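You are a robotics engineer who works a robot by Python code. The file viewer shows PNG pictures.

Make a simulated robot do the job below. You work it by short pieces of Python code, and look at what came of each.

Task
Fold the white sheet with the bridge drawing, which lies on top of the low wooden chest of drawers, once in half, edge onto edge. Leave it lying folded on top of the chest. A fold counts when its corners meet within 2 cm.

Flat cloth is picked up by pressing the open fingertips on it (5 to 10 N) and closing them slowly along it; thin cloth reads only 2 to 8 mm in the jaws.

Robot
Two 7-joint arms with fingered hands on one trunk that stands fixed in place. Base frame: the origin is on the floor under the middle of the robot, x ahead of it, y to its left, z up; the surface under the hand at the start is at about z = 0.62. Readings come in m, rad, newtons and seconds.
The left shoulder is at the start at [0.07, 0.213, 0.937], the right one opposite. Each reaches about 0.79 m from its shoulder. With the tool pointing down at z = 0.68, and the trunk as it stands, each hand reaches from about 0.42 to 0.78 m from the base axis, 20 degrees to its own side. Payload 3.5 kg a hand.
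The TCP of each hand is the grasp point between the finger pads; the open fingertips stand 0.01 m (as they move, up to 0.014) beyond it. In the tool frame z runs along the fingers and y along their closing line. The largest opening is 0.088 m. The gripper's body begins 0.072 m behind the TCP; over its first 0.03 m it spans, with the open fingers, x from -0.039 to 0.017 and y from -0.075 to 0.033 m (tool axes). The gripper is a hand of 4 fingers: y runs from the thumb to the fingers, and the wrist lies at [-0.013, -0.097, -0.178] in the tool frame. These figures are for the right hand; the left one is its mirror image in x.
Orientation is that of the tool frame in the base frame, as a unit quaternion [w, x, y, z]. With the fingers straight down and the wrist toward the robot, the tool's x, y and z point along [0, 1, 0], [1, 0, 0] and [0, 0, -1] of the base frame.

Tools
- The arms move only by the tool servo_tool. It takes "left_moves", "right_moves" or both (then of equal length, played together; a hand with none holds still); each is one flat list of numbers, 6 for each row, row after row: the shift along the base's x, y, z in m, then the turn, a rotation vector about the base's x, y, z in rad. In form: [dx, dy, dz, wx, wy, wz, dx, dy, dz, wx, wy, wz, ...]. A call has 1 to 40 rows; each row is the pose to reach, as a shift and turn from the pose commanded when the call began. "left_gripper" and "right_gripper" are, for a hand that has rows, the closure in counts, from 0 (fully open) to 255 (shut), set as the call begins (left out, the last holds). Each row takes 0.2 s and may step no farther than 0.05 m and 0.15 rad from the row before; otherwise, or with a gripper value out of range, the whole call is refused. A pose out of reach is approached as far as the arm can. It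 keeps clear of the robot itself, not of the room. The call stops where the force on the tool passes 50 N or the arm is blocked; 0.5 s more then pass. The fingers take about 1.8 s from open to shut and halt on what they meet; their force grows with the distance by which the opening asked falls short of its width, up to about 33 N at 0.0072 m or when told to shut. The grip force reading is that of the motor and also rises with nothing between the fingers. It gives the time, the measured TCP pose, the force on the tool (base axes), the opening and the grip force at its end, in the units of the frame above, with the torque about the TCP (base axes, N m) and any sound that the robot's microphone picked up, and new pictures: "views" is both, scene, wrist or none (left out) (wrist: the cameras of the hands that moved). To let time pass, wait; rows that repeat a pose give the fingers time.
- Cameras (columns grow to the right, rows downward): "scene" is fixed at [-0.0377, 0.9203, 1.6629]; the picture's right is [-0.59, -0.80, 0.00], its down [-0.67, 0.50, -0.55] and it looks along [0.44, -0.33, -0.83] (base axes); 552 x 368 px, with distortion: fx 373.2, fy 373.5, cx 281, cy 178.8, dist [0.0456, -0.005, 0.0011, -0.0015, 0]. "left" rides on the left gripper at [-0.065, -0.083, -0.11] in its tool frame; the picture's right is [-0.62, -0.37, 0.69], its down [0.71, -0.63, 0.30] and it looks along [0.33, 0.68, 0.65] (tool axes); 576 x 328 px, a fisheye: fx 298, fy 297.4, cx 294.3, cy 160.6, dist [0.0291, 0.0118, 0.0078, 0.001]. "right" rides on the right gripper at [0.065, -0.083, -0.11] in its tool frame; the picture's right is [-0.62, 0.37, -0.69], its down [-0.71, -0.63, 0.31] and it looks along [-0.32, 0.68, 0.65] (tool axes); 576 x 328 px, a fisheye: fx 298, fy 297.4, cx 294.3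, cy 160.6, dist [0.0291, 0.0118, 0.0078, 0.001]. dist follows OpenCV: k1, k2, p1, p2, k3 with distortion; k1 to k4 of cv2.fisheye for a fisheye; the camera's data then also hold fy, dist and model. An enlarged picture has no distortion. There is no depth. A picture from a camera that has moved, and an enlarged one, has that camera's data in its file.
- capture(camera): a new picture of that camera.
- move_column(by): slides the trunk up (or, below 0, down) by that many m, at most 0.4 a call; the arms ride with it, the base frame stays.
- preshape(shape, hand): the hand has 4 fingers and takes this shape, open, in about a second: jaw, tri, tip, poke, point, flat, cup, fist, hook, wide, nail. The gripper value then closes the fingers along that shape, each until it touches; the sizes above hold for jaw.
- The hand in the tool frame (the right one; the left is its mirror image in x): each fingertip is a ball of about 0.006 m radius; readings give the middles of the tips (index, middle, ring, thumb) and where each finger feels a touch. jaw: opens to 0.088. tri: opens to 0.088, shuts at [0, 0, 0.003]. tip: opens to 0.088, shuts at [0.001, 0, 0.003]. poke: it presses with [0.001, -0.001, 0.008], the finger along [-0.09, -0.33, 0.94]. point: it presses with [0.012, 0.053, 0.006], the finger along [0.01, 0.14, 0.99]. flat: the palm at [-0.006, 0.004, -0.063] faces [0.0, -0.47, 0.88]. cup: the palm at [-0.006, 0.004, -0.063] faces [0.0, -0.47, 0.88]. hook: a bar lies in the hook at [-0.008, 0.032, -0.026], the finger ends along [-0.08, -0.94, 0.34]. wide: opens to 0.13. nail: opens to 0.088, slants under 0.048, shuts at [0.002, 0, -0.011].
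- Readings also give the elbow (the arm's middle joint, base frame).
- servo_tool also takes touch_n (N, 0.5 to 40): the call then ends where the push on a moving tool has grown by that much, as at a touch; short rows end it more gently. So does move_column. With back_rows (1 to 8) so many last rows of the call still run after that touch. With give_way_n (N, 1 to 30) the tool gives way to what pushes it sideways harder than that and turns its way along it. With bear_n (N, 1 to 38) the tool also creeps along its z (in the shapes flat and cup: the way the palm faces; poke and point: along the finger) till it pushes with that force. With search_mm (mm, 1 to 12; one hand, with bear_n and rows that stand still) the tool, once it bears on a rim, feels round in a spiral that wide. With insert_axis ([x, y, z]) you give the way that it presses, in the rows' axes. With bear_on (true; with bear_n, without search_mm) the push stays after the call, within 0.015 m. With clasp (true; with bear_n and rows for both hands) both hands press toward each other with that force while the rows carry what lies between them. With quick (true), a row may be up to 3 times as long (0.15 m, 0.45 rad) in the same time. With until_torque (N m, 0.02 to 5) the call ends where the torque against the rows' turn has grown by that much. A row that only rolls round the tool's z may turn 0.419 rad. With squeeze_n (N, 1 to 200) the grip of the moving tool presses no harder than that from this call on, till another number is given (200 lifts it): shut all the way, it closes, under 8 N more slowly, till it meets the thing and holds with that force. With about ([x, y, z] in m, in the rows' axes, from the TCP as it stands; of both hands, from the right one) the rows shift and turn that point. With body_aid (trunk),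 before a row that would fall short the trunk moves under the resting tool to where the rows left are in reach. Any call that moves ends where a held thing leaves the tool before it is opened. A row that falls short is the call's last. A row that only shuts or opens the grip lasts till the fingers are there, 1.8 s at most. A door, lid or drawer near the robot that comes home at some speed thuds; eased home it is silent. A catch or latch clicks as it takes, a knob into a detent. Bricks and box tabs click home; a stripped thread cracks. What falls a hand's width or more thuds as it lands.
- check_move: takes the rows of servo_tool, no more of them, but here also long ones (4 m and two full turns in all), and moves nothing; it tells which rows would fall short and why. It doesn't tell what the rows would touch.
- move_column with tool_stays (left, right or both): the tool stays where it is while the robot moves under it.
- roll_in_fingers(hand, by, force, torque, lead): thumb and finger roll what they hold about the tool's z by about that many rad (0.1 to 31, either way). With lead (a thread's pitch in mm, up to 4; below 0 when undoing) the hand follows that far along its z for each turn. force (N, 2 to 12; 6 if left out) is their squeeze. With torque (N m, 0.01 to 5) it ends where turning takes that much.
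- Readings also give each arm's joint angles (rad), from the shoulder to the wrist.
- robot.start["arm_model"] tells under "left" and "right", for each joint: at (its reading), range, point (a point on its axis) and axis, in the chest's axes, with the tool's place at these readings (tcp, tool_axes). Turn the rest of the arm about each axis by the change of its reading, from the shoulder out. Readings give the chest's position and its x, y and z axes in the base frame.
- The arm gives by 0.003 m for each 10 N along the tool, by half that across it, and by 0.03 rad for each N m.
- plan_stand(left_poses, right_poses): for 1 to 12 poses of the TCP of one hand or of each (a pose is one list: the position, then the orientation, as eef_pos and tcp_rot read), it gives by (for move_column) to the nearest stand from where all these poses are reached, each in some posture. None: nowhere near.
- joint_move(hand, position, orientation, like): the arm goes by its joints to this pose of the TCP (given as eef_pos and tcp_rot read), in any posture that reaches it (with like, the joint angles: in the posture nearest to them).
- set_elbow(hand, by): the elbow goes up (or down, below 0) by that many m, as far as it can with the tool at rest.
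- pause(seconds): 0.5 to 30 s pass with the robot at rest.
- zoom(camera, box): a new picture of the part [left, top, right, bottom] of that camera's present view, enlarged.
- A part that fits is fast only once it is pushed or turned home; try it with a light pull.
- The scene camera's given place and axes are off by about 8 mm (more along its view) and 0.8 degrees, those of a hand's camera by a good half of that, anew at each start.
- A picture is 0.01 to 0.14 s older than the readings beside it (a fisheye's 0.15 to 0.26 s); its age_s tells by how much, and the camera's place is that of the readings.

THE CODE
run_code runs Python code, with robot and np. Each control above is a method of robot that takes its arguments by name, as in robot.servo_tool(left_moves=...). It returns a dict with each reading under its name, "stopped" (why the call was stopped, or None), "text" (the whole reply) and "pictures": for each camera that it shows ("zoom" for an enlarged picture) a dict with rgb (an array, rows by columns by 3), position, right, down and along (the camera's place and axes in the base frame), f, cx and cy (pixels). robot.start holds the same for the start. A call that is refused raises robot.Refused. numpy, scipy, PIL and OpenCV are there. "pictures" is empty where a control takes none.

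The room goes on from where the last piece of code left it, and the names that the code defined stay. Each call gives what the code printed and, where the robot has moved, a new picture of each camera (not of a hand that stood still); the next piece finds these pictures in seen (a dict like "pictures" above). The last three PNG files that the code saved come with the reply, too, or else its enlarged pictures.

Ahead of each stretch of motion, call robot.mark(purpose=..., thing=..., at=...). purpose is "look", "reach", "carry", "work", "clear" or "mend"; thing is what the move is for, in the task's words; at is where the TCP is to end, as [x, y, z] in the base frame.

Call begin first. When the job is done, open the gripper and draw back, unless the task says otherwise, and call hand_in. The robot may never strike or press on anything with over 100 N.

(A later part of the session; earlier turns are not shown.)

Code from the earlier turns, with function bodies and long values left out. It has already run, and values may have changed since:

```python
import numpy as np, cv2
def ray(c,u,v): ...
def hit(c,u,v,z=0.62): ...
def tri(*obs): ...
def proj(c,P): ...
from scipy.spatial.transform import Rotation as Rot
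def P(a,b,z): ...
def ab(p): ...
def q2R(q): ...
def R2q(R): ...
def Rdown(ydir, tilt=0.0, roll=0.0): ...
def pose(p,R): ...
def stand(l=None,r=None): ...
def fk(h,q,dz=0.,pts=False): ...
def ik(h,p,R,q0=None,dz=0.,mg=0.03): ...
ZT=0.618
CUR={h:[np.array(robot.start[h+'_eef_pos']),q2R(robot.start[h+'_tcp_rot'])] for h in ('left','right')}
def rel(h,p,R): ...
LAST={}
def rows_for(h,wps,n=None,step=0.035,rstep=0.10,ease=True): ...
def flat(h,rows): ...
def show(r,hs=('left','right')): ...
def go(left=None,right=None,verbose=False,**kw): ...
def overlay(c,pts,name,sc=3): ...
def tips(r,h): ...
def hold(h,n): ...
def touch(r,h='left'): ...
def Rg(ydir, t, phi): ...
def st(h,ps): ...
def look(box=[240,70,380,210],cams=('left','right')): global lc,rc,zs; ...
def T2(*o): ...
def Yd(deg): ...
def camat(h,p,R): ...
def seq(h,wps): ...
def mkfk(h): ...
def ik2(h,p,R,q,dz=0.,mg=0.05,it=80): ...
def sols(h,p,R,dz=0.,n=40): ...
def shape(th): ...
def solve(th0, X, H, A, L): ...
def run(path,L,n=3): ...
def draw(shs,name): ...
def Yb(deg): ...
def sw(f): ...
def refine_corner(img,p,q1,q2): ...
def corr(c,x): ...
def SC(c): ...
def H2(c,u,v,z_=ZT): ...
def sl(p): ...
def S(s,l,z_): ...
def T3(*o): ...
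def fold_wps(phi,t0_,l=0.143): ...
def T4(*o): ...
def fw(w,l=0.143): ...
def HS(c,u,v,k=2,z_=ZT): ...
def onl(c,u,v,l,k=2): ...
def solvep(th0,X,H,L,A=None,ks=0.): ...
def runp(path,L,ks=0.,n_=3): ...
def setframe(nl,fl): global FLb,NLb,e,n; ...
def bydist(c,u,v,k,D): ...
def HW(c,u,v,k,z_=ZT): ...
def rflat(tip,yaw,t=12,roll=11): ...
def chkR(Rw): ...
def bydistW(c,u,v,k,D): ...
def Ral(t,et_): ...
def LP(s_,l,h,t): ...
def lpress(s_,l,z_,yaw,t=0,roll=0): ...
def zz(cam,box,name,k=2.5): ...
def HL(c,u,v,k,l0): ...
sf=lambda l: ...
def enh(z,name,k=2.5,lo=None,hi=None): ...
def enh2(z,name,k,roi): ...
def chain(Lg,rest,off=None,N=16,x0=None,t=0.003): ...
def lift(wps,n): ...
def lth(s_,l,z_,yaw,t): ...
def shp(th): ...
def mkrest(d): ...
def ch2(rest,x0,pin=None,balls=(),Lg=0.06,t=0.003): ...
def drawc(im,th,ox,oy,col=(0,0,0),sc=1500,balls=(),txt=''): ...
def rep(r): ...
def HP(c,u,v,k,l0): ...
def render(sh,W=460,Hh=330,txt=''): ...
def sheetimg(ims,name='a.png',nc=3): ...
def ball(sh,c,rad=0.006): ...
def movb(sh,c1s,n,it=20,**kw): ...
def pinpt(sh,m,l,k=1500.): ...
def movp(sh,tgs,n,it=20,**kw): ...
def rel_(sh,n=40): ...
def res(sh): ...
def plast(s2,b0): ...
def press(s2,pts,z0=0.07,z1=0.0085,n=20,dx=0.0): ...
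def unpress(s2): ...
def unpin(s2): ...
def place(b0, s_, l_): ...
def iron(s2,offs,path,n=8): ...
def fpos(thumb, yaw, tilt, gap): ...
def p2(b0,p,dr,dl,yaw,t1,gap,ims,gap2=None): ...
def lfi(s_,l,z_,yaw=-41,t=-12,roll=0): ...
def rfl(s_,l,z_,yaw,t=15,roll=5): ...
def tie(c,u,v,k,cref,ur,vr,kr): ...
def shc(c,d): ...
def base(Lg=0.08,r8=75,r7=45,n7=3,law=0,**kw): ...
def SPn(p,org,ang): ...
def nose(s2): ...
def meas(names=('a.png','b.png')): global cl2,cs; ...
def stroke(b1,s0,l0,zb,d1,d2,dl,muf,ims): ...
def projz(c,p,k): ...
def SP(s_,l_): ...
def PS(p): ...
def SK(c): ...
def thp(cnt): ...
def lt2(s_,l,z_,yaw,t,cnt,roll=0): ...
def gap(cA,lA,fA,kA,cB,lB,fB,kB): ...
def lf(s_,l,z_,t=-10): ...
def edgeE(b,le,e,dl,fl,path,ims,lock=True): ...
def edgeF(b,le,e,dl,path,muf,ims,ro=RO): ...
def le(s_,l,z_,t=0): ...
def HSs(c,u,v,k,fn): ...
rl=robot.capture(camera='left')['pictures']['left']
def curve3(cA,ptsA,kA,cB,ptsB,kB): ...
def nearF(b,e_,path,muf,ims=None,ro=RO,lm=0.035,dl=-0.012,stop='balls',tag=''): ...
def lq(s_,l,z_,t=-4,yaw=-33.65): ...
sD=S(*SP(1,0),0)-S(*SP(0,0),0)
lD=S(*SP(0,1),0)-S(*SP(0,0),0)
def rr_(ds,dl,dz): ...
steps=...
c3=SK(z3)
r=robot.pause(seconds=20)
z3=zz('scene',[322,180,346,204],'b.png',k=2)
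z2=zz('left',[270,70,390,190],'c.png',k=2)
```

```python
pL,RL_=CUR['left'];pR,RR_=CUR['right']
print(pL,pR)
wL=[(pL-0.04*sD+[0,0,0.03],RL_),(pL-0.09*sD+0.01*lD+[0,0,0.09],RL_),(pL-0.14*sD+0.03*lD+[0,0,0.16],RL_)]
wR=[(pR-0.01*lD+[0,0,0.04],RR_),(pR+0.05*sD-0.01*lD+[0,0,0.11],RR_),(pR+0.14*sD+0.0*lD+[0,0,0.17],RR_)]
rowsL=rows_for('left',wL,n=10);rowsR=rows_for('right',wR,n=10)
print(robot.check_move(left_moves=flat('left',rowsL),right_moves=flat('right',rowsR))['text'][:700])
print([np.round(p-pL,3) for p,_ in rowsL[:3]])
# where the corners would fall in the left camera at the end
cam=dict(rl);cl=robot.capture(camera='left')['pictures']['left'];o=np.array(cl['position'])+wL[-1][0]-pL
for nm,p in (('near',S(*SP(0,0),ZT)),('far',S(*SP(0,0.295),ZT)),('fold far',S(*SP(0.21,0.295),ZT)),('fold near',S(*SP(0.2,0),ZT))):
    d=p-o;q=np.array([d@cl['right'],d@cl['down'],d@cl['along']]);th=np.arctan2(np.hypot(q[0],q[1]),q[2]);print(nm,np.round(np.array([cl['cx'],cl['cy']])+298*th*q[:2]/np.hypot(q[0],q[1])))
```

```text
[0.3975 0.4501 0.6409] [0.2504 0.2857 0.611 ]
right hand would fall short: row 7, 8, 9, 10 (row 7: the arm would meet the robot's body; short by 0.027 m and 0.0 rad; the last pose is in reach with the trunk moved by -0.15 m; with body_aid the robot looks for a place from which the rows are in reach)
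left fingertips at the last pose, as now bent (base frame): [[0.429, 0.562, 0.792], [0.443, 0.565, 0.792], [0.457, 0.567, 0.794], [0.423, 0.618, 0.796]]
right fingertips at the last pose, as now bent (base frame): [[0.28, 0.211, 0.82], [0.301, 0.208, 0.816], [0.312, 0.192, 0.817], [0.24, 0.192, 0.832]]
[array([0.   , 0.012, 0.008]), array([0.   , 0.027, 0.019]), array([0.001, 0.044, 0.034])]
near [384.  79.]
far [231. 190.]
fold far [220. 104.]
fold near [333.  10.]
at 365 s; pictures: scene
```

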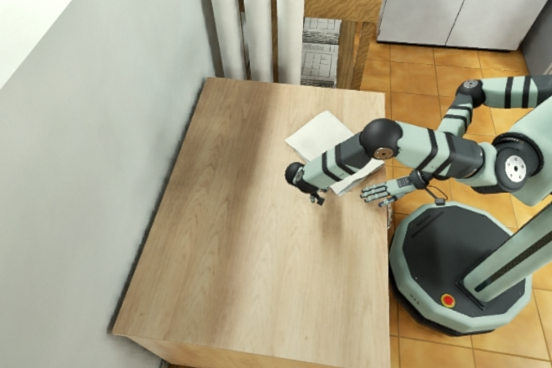

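```python
def vis(dp):
    o=np.array(cl['position'])+dp;out=[]
    for p in (S(*SP(0,0),ZT),S(*SP(0,0.295),ZT),S(*SP(0.21,0.295),ZT),S(*SP(0.2,0),ZT)):
        d=p-o;q=np.array([d@cl['right'],d@cl['down'],d@cl['along']]);th=np.arctan2(np.hypot(q[0],q[1]),q[2]);out.append(np.round(np.array([cl['cx'],cl['cy']])+298*th*q[:2]/np.hypot(q[0],q[1])).astype(int).tolist())
    return out
for ds,dl,dz in ((-0.14,0.12,0.16),(-0.12,0.16,0.16),(-0.1,0.18,0.18),(-0.16,0.15,0.14)):
    dp=ds*sD+dl*lD+[0,0,dz];print(ds,dl,dz,vis(dp),robot.check_move(left_moves=seq('left',[(pL+dp,RL_)]))['text'][:60].replace('\n',' '))
for ds,dl,dz in ((0.1,0.04,0.15),(0.06,0.0,0.14),(0.12,0.06,0.16),(0.03,0.0,0.14)):
    dp=ds*sD+dl*lD+[0,0,dz];print(ds,dl,dz,robot.check_move(right_moves=seq('right',[(pR+[0,0,0.05],RR_),(pR+dp,RR_)]))['text'][:100].replace('\n',' '))
```

```text
-0.14 0.12 0.16 [[439, 40], [270, 162], [249, 77], [372, -20]] left hand would fall short: row 1 (row 1: the arm is stretch
-0.12 0.16 0.16 [[472, 32], [293, 158], [266, 70], [395, -28]] left hand would fall short: row 1 (row 1: the arm is stretch
-0.1 0.18 0.18 [[495, 44], [316, 167], [283, 75], [415, -22]] left hand would fall short: row 1 (row 1: the arm is stretch
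-0.16 0.15 0.14 [[444, 10], [273, 136], [251, 56], [375, -41]] left hand would fall short: row 1 (row 1: the arm is stretch
0.1 0.04 0.15 every row is in reach right fingertips at the last pose, as now bent (base frame): [[0.321, 0.25, 0.
0.06 0.0 0.14 every row is in reach right fingertips at the last pose, as now bent (base frame): [[0.282, 0.291, 0
0.12 0.06 0.16 every row is in reach right fingertips at the last pose, as now bent (base frame): [[0.341, 0.23, 0.
0.03 0.0 0.14 every row is in reach right fingertips at the last pose, as now bent (base frame): [[0.283, 0.321, 0
at 365 s; pictures: scene
```

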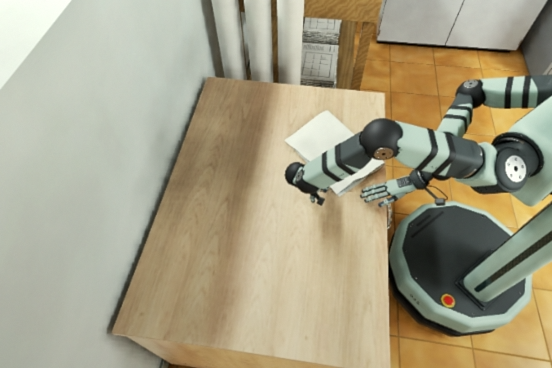

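```python
poly=np.array([(0,200),(40,205),(120,155),(180,120),(215,120),(265,122),(300,145),(312,190),(280,225),(290,255),(375,255),(380,310),(260,328),(0,328)],np.float32)
pm=np.array(LAST['left_eef_pos'])
def vis2(dp,dR):
    o=pm+dp+dR.apply(np.array(cl['position'])-pm);ax=[dR.apply(cl[k_]) for k_ in ('right','down','along')];out=[]
    for p in (S(*SP(0,0),ZT),S(*SP(0,0.295),ZT),S(*SP(0.21,0.295),ZT),S(*SP(0.2,0),ZT+0.02)):
        d=p-o;q=np.array([d@a for a in ax]);th=np.arctan2(np.hypot(q[0],q[1]),q[2]);out.append(np.array([cl['cx'],cl['cy']])+298*th*q[:2]/np.hypot(q[0],q[1]))
    m=[min(-cv2.pointPolygonTest(poly,(float(u),float(v)),True),u,v,576-u,328-v) for u,v in out]
    return m,np.round(out).astype(int).tolist()
cand=[]
for ds in (-0.08,-0.12,-0.16):
  for dl in (-0.04,0,0.04,0.08):
    for dz in (0.1,0.14):
      for yw in (-20,0,20,40):
        for ax_,tl in [(0,0)]+[(a,t) for a in (0,1) for t in (-20,20)]:
            dR=Rot.from_rotvec([0,0,np.radians(yw)])*Rot.from_rotvec(np.radians(tl)*(sD if ax_ else lD))
            dp=ds*sD+dl*lD+[0,0,dz];m,px=vis2(dp,dR)
            cand.append((min(m[0],m[1],m[2]+20,m[3]+20)-10*dR.magnitude(),ds,dl,dz,yw,ax_,tl,px,dp,dR))
cand.sort(key=lambda c_:-c_[0]);ok=[]
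for c_ in cand[:25]:
    t=robot.check_move(left_moves=seq('left',[(pL+c_[8],c_[9]*RL_)]))['text']
    if t.startswith('every'): ok.append(c_);print(np.round(c_[0]),c_[1:8])
    if len(ok)>=4: break
```

```text
23.0 (-0.12, 0.04, 0.14, 40, 0, -20, [[536, 133], [336, 142], [379, 55], [528, 11]])
19.0 (-0.12, -0.04, 0.14, 40, 1, -20, [[397, 120], [218, 94], [272, 16], [422, 13]])
17.0 (-0.12, 0, 0.14, 40, 1, -20, [[429, 127], [235, 96], [289, 15], [447, 16]])
16.0 (-0.16, -0.04, 0.14, 40, 0, -20, [[473, 109], [315, 126], [356, 52], [481, 8]])
at 365 s; pictures: scene
```

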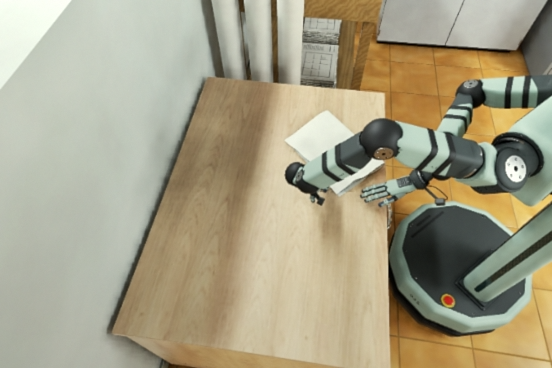

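```python
c_=ok[3];dp,dR=c_[8],c_[9]
wL=[(pL-0.04*sD+[0,0,0.03],RL_),(pL+0.6*dp,Rot.from_rotvec(0.5*dR.as_rotvec())*RL_),(pL+dp,dR*RL_)]
wR=[(pR+0.005*sD-0.005*lD+[0,0,0.05],RR_),(pR+0.06*sD+[0,0,0.14],RR_)]
rowsL=rows_for('left',wL,n=11);rowsR=rows_for('right',wR,n=11)
t=robot.check_move(left_moves=flat('left',rowsL),right_moves=flat('right',rowsR))['text'];print(t[:200]);print([np.round(p-pL,3) for p,_ in rowsL[:3]])
if t.startswith('every'):
    robot.mark(purpose='clear',thing='white sheet with the bridge drawing',at=[float(x) for x in pL+dp])
    r=go(left=rowsL,right=rowsR,left_gripper=0);rep(r)
    cs=zz('scene',[258,106,388,212],'a.png',k=2.5)
    cl2=zz('left',[270,0,530,180],'b.png',k=2)
```

```text
every row is in reach
left fingertips at the last pose, as now bent (base frame): [[0.377, 0.59, 0.782], [0.386, 0.601, 0.78], [0.395, 0.611, 0.781], [0.338, 0.627, 0.767]]
right fingertips at the las
[array([0.001, 0.016, 0.012]), array([0.001, 0.036, 0.027]), array([-0.   ,  0.052,  0.041])]
t 369.4 stopped: None
left ab [-0.159   0.2151  0.7778] F [0.3, -1.0, 0.1] w 0.081 g 0.0 q [2.635, 1.286, -0.054, 0.723, 0.822, -1.515, -2.389]
right ab [ 0.0291 -0.1405  0.7506] F [-0.8, 0.7, 0.3] w 0.0804 g 0.0 q [1.559, -0.319, 1.723, 2.051, 1.435, 0.787, -0.271]
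None L [array([-0.1879,  0.0282,  0.7881]), array([-0.1971,  0.0389,  0.7881]), array([-0.2079,  0.0483,  0.7884]), array([-0.2482, -0.0449,  0.7628])] R [array([ 0.1048, -0.056 ,  0.7856]), array([ 0.1217, -0.0446,  0.7871])]
['left_ft_force: [0.3, -1.0, 0.1]', 'right_ft_force: [-0.8, 0.7, 0.3]']
at 371 s; pictures: scene, right, left, a.png, b.png
```

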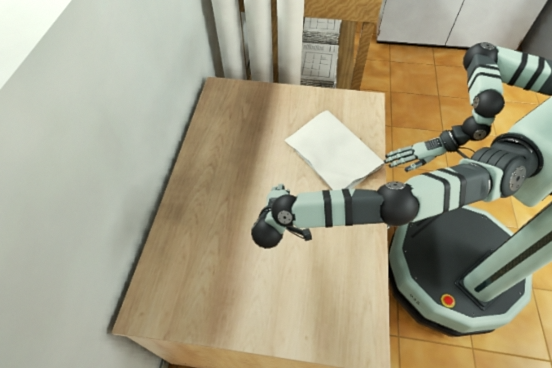

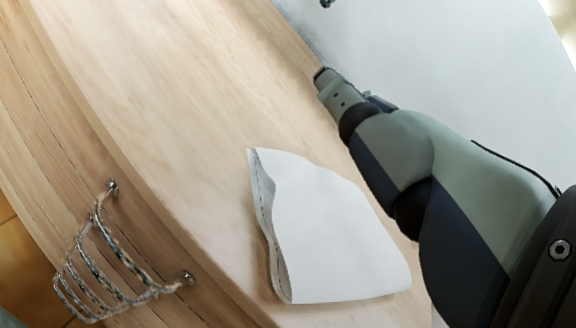

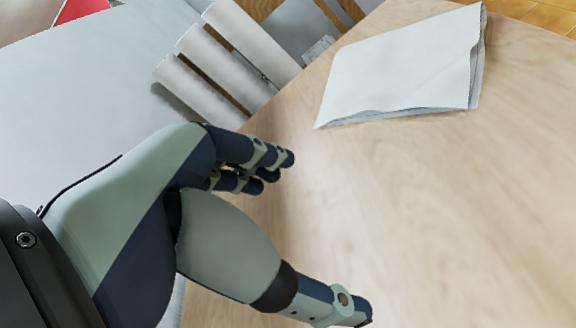

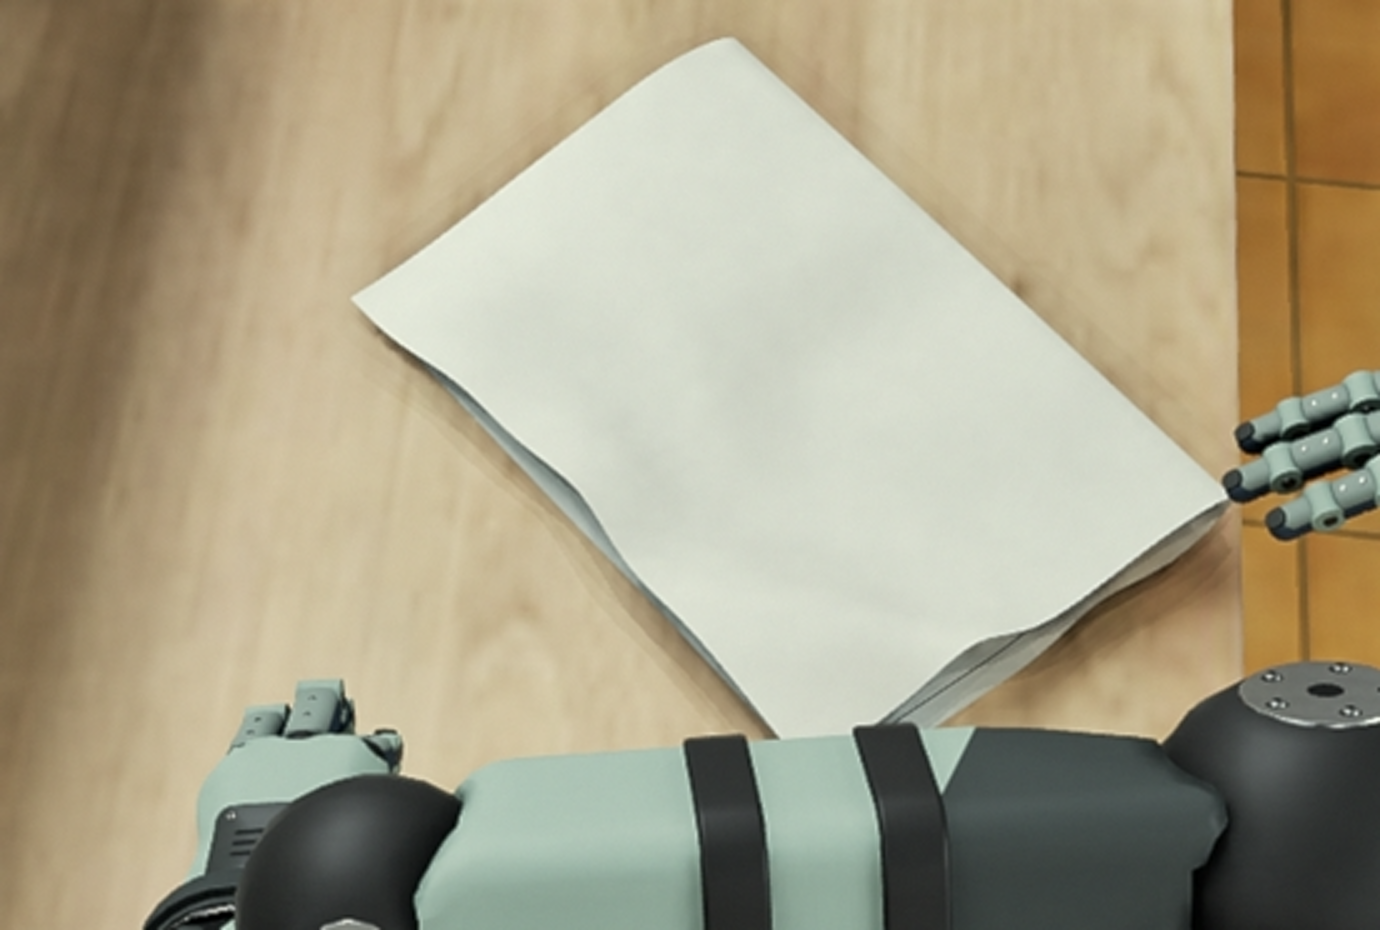

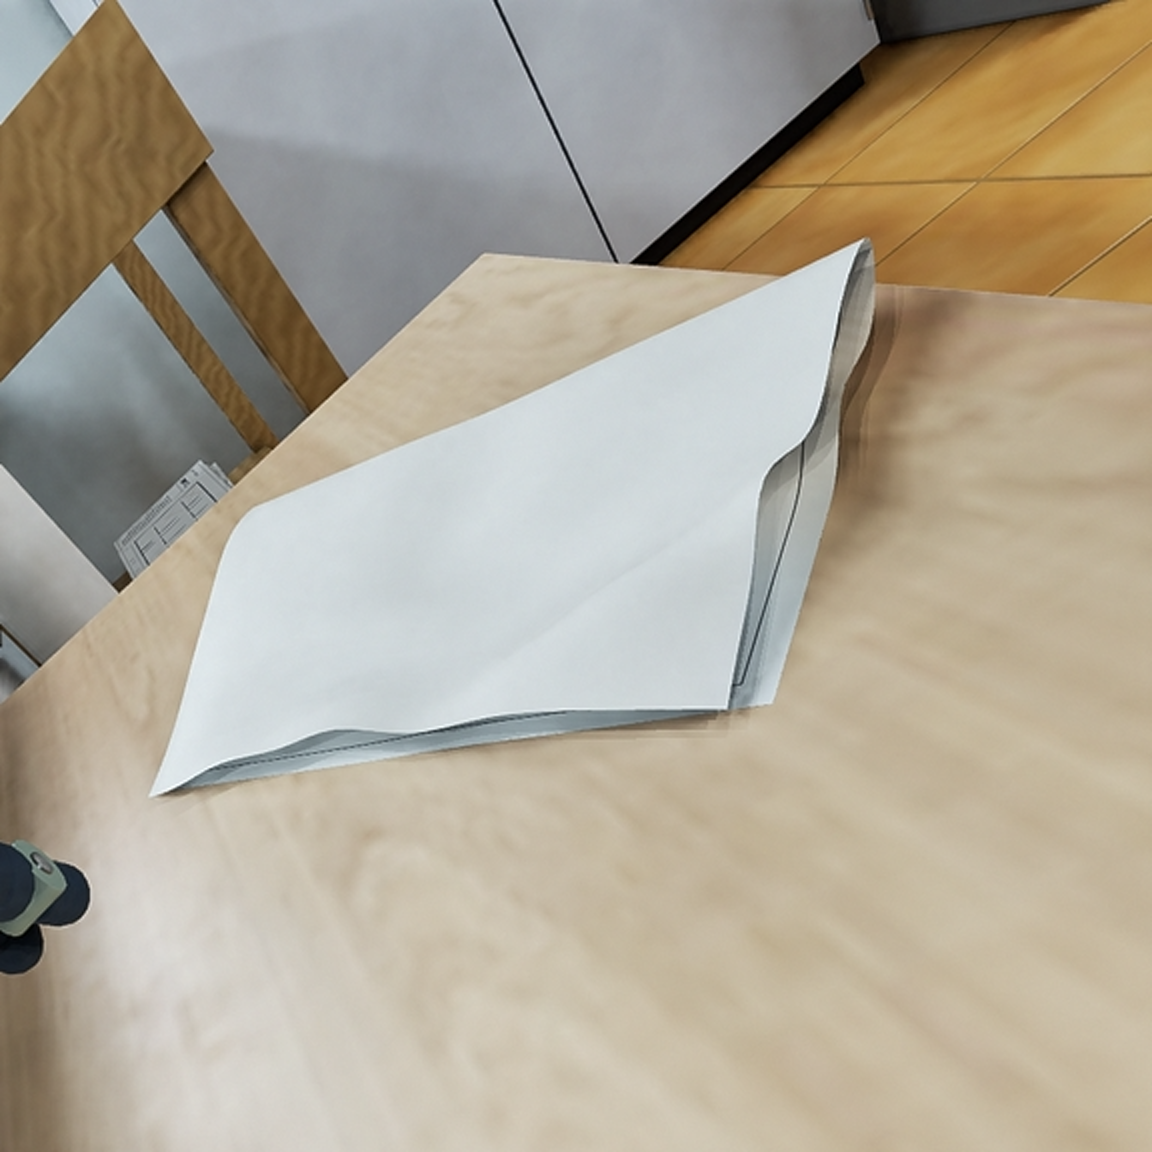

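```python
zf=zz('left',[300,100,350,150],'a.png',k=1.5)
zn=zz('left',[450,85,500,135],'b.png',k=1.5)
zr=zz('right',[228,125,282,179],'c.png',k=1.5)
c=SK(cs);d=shc(cl2,np.zeros(3))
LNp=S(*SP(0.0032,-0.0031),ZT);dL=LNp-np.array(hit(cl2,(774+0.5)/2-0.5,(704+0.5)/2-0.5,ZT));CL=shc(cl2,dL);print('tie',np.round(dL,4))
p,er=T4((c,351,299,2.5),(CL,149,797,2));print('flap far',PS(p),er)
a=PS(HS(c,452,393,2.5));b=PS(HS(c,620,570,2.5));print('lower open edge',a,b)
u_=(a[:2]-np.array([0.0032,-0.0031]));u_/=np.linalg.norm(u_);LFp=np.array([0.0032,-0.0031])+0.297*u_;print('lower far (297 mm along its edge)',np.round(LFp,4),'gap',np.round(np.linalg.norm(np.r_[LFp,ZT]-PS(p)),4))
p,er=T4((c,1231,497,2.5),(CL,866,238,2));print('fold near end',PS(p),er,'b',ab(S(*p)))
print('chest edge b',[ab(hit(c,(u+0.5)/2.5-0.5,(v+0.5)/2.5-0.5,ZT)) for u,v in ((1234,100),(1242,600))])
```

```text
tie [ 0.0032 -0.0042  0.    ]
flap far [-0.0035  0.294   0.6174] [0.0006, 0.0006]
lower open edge [0.0003 0.2306 0.618 ] [0.0015 0.1231 0.618 ]
lower far (297 mm along its edge) [-0.0005  0.2939] gap 0.0031
fold near end [ 0.1964 -0.0017  0.6498] [0.0004, 0.0004] b [ 0.1269 -0.0873  0.6498]
chest edge b [array([ 0.365 , -0.1009,  0.618 ]), array([ 0.1026, -0.0978,  0.618 ])]
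at 375 s; pictures: a.png, b.png, c.png
```

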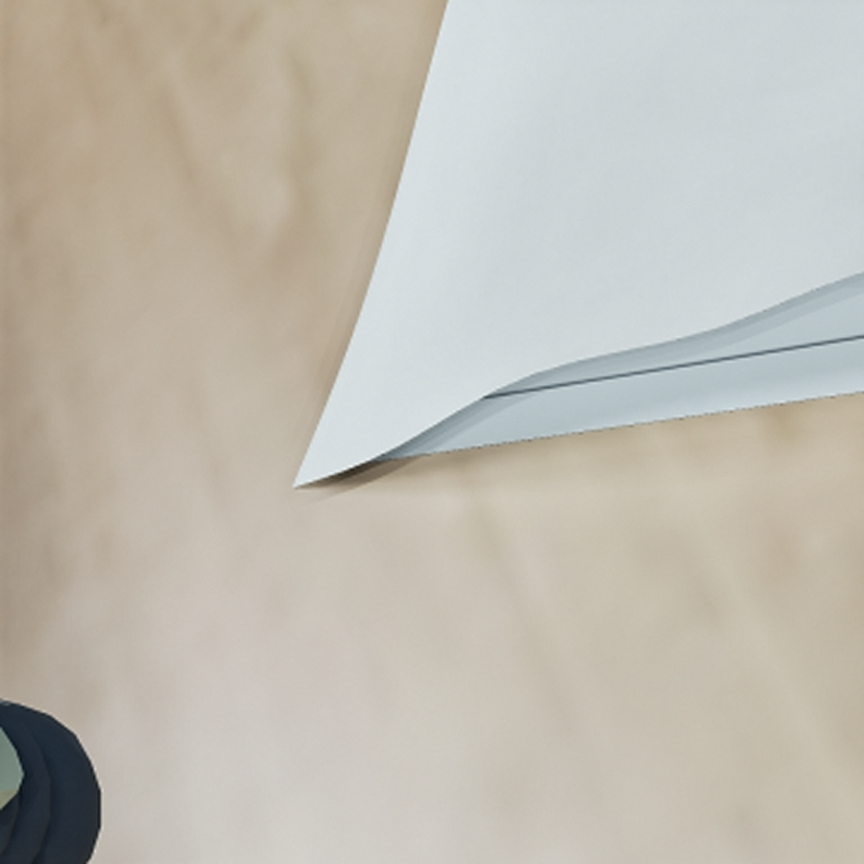

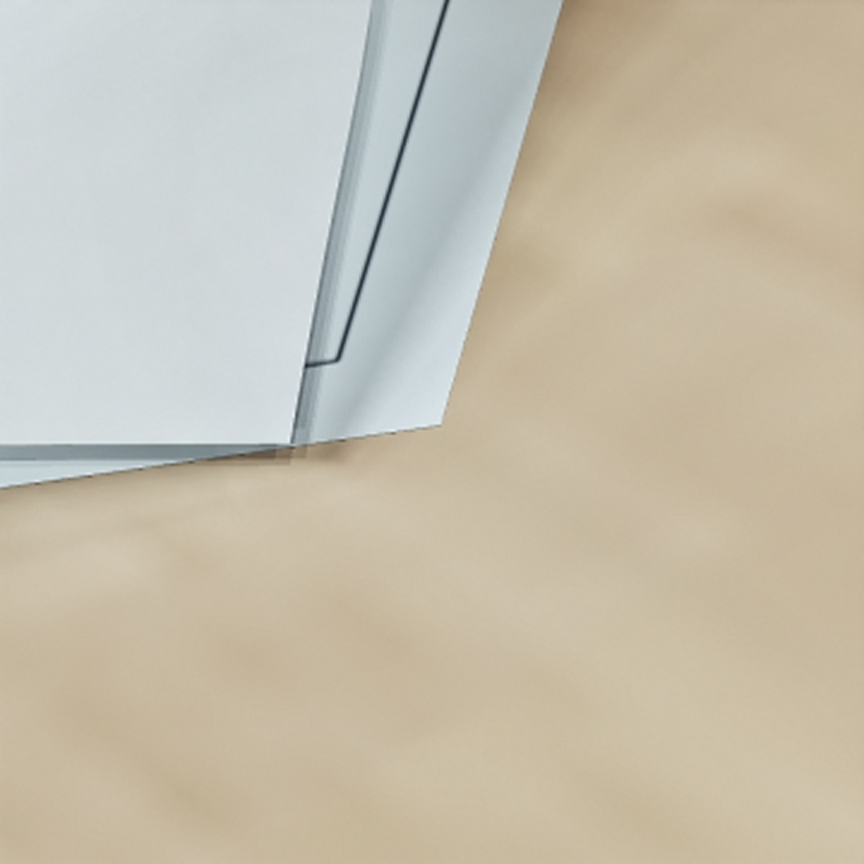

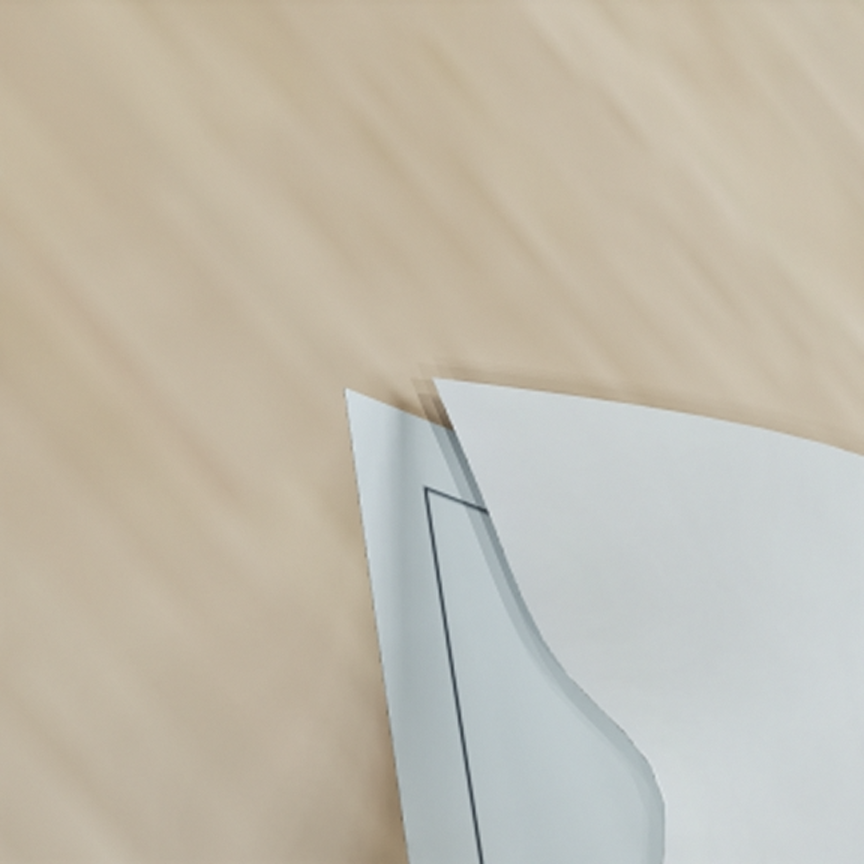

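```python
o=gap(zn,(442,424),(291,444),1.5,zr,(345,388),(433,378),1.5)
```

```text
lower [-0.0006 -0.0062  0.618 ] flap [-0.0041  0.0046  0.6217] offset [-0.0035  0.0108  0.0037] 3D 0.0119 xy 0.0114 [0.0001, 0.0001] tie [-0.0047 -0.0013  0.    ]
at 375 s; pictures: none, as the robot has not moved
```

Request:
hand_in()

```text
Handed in.
```

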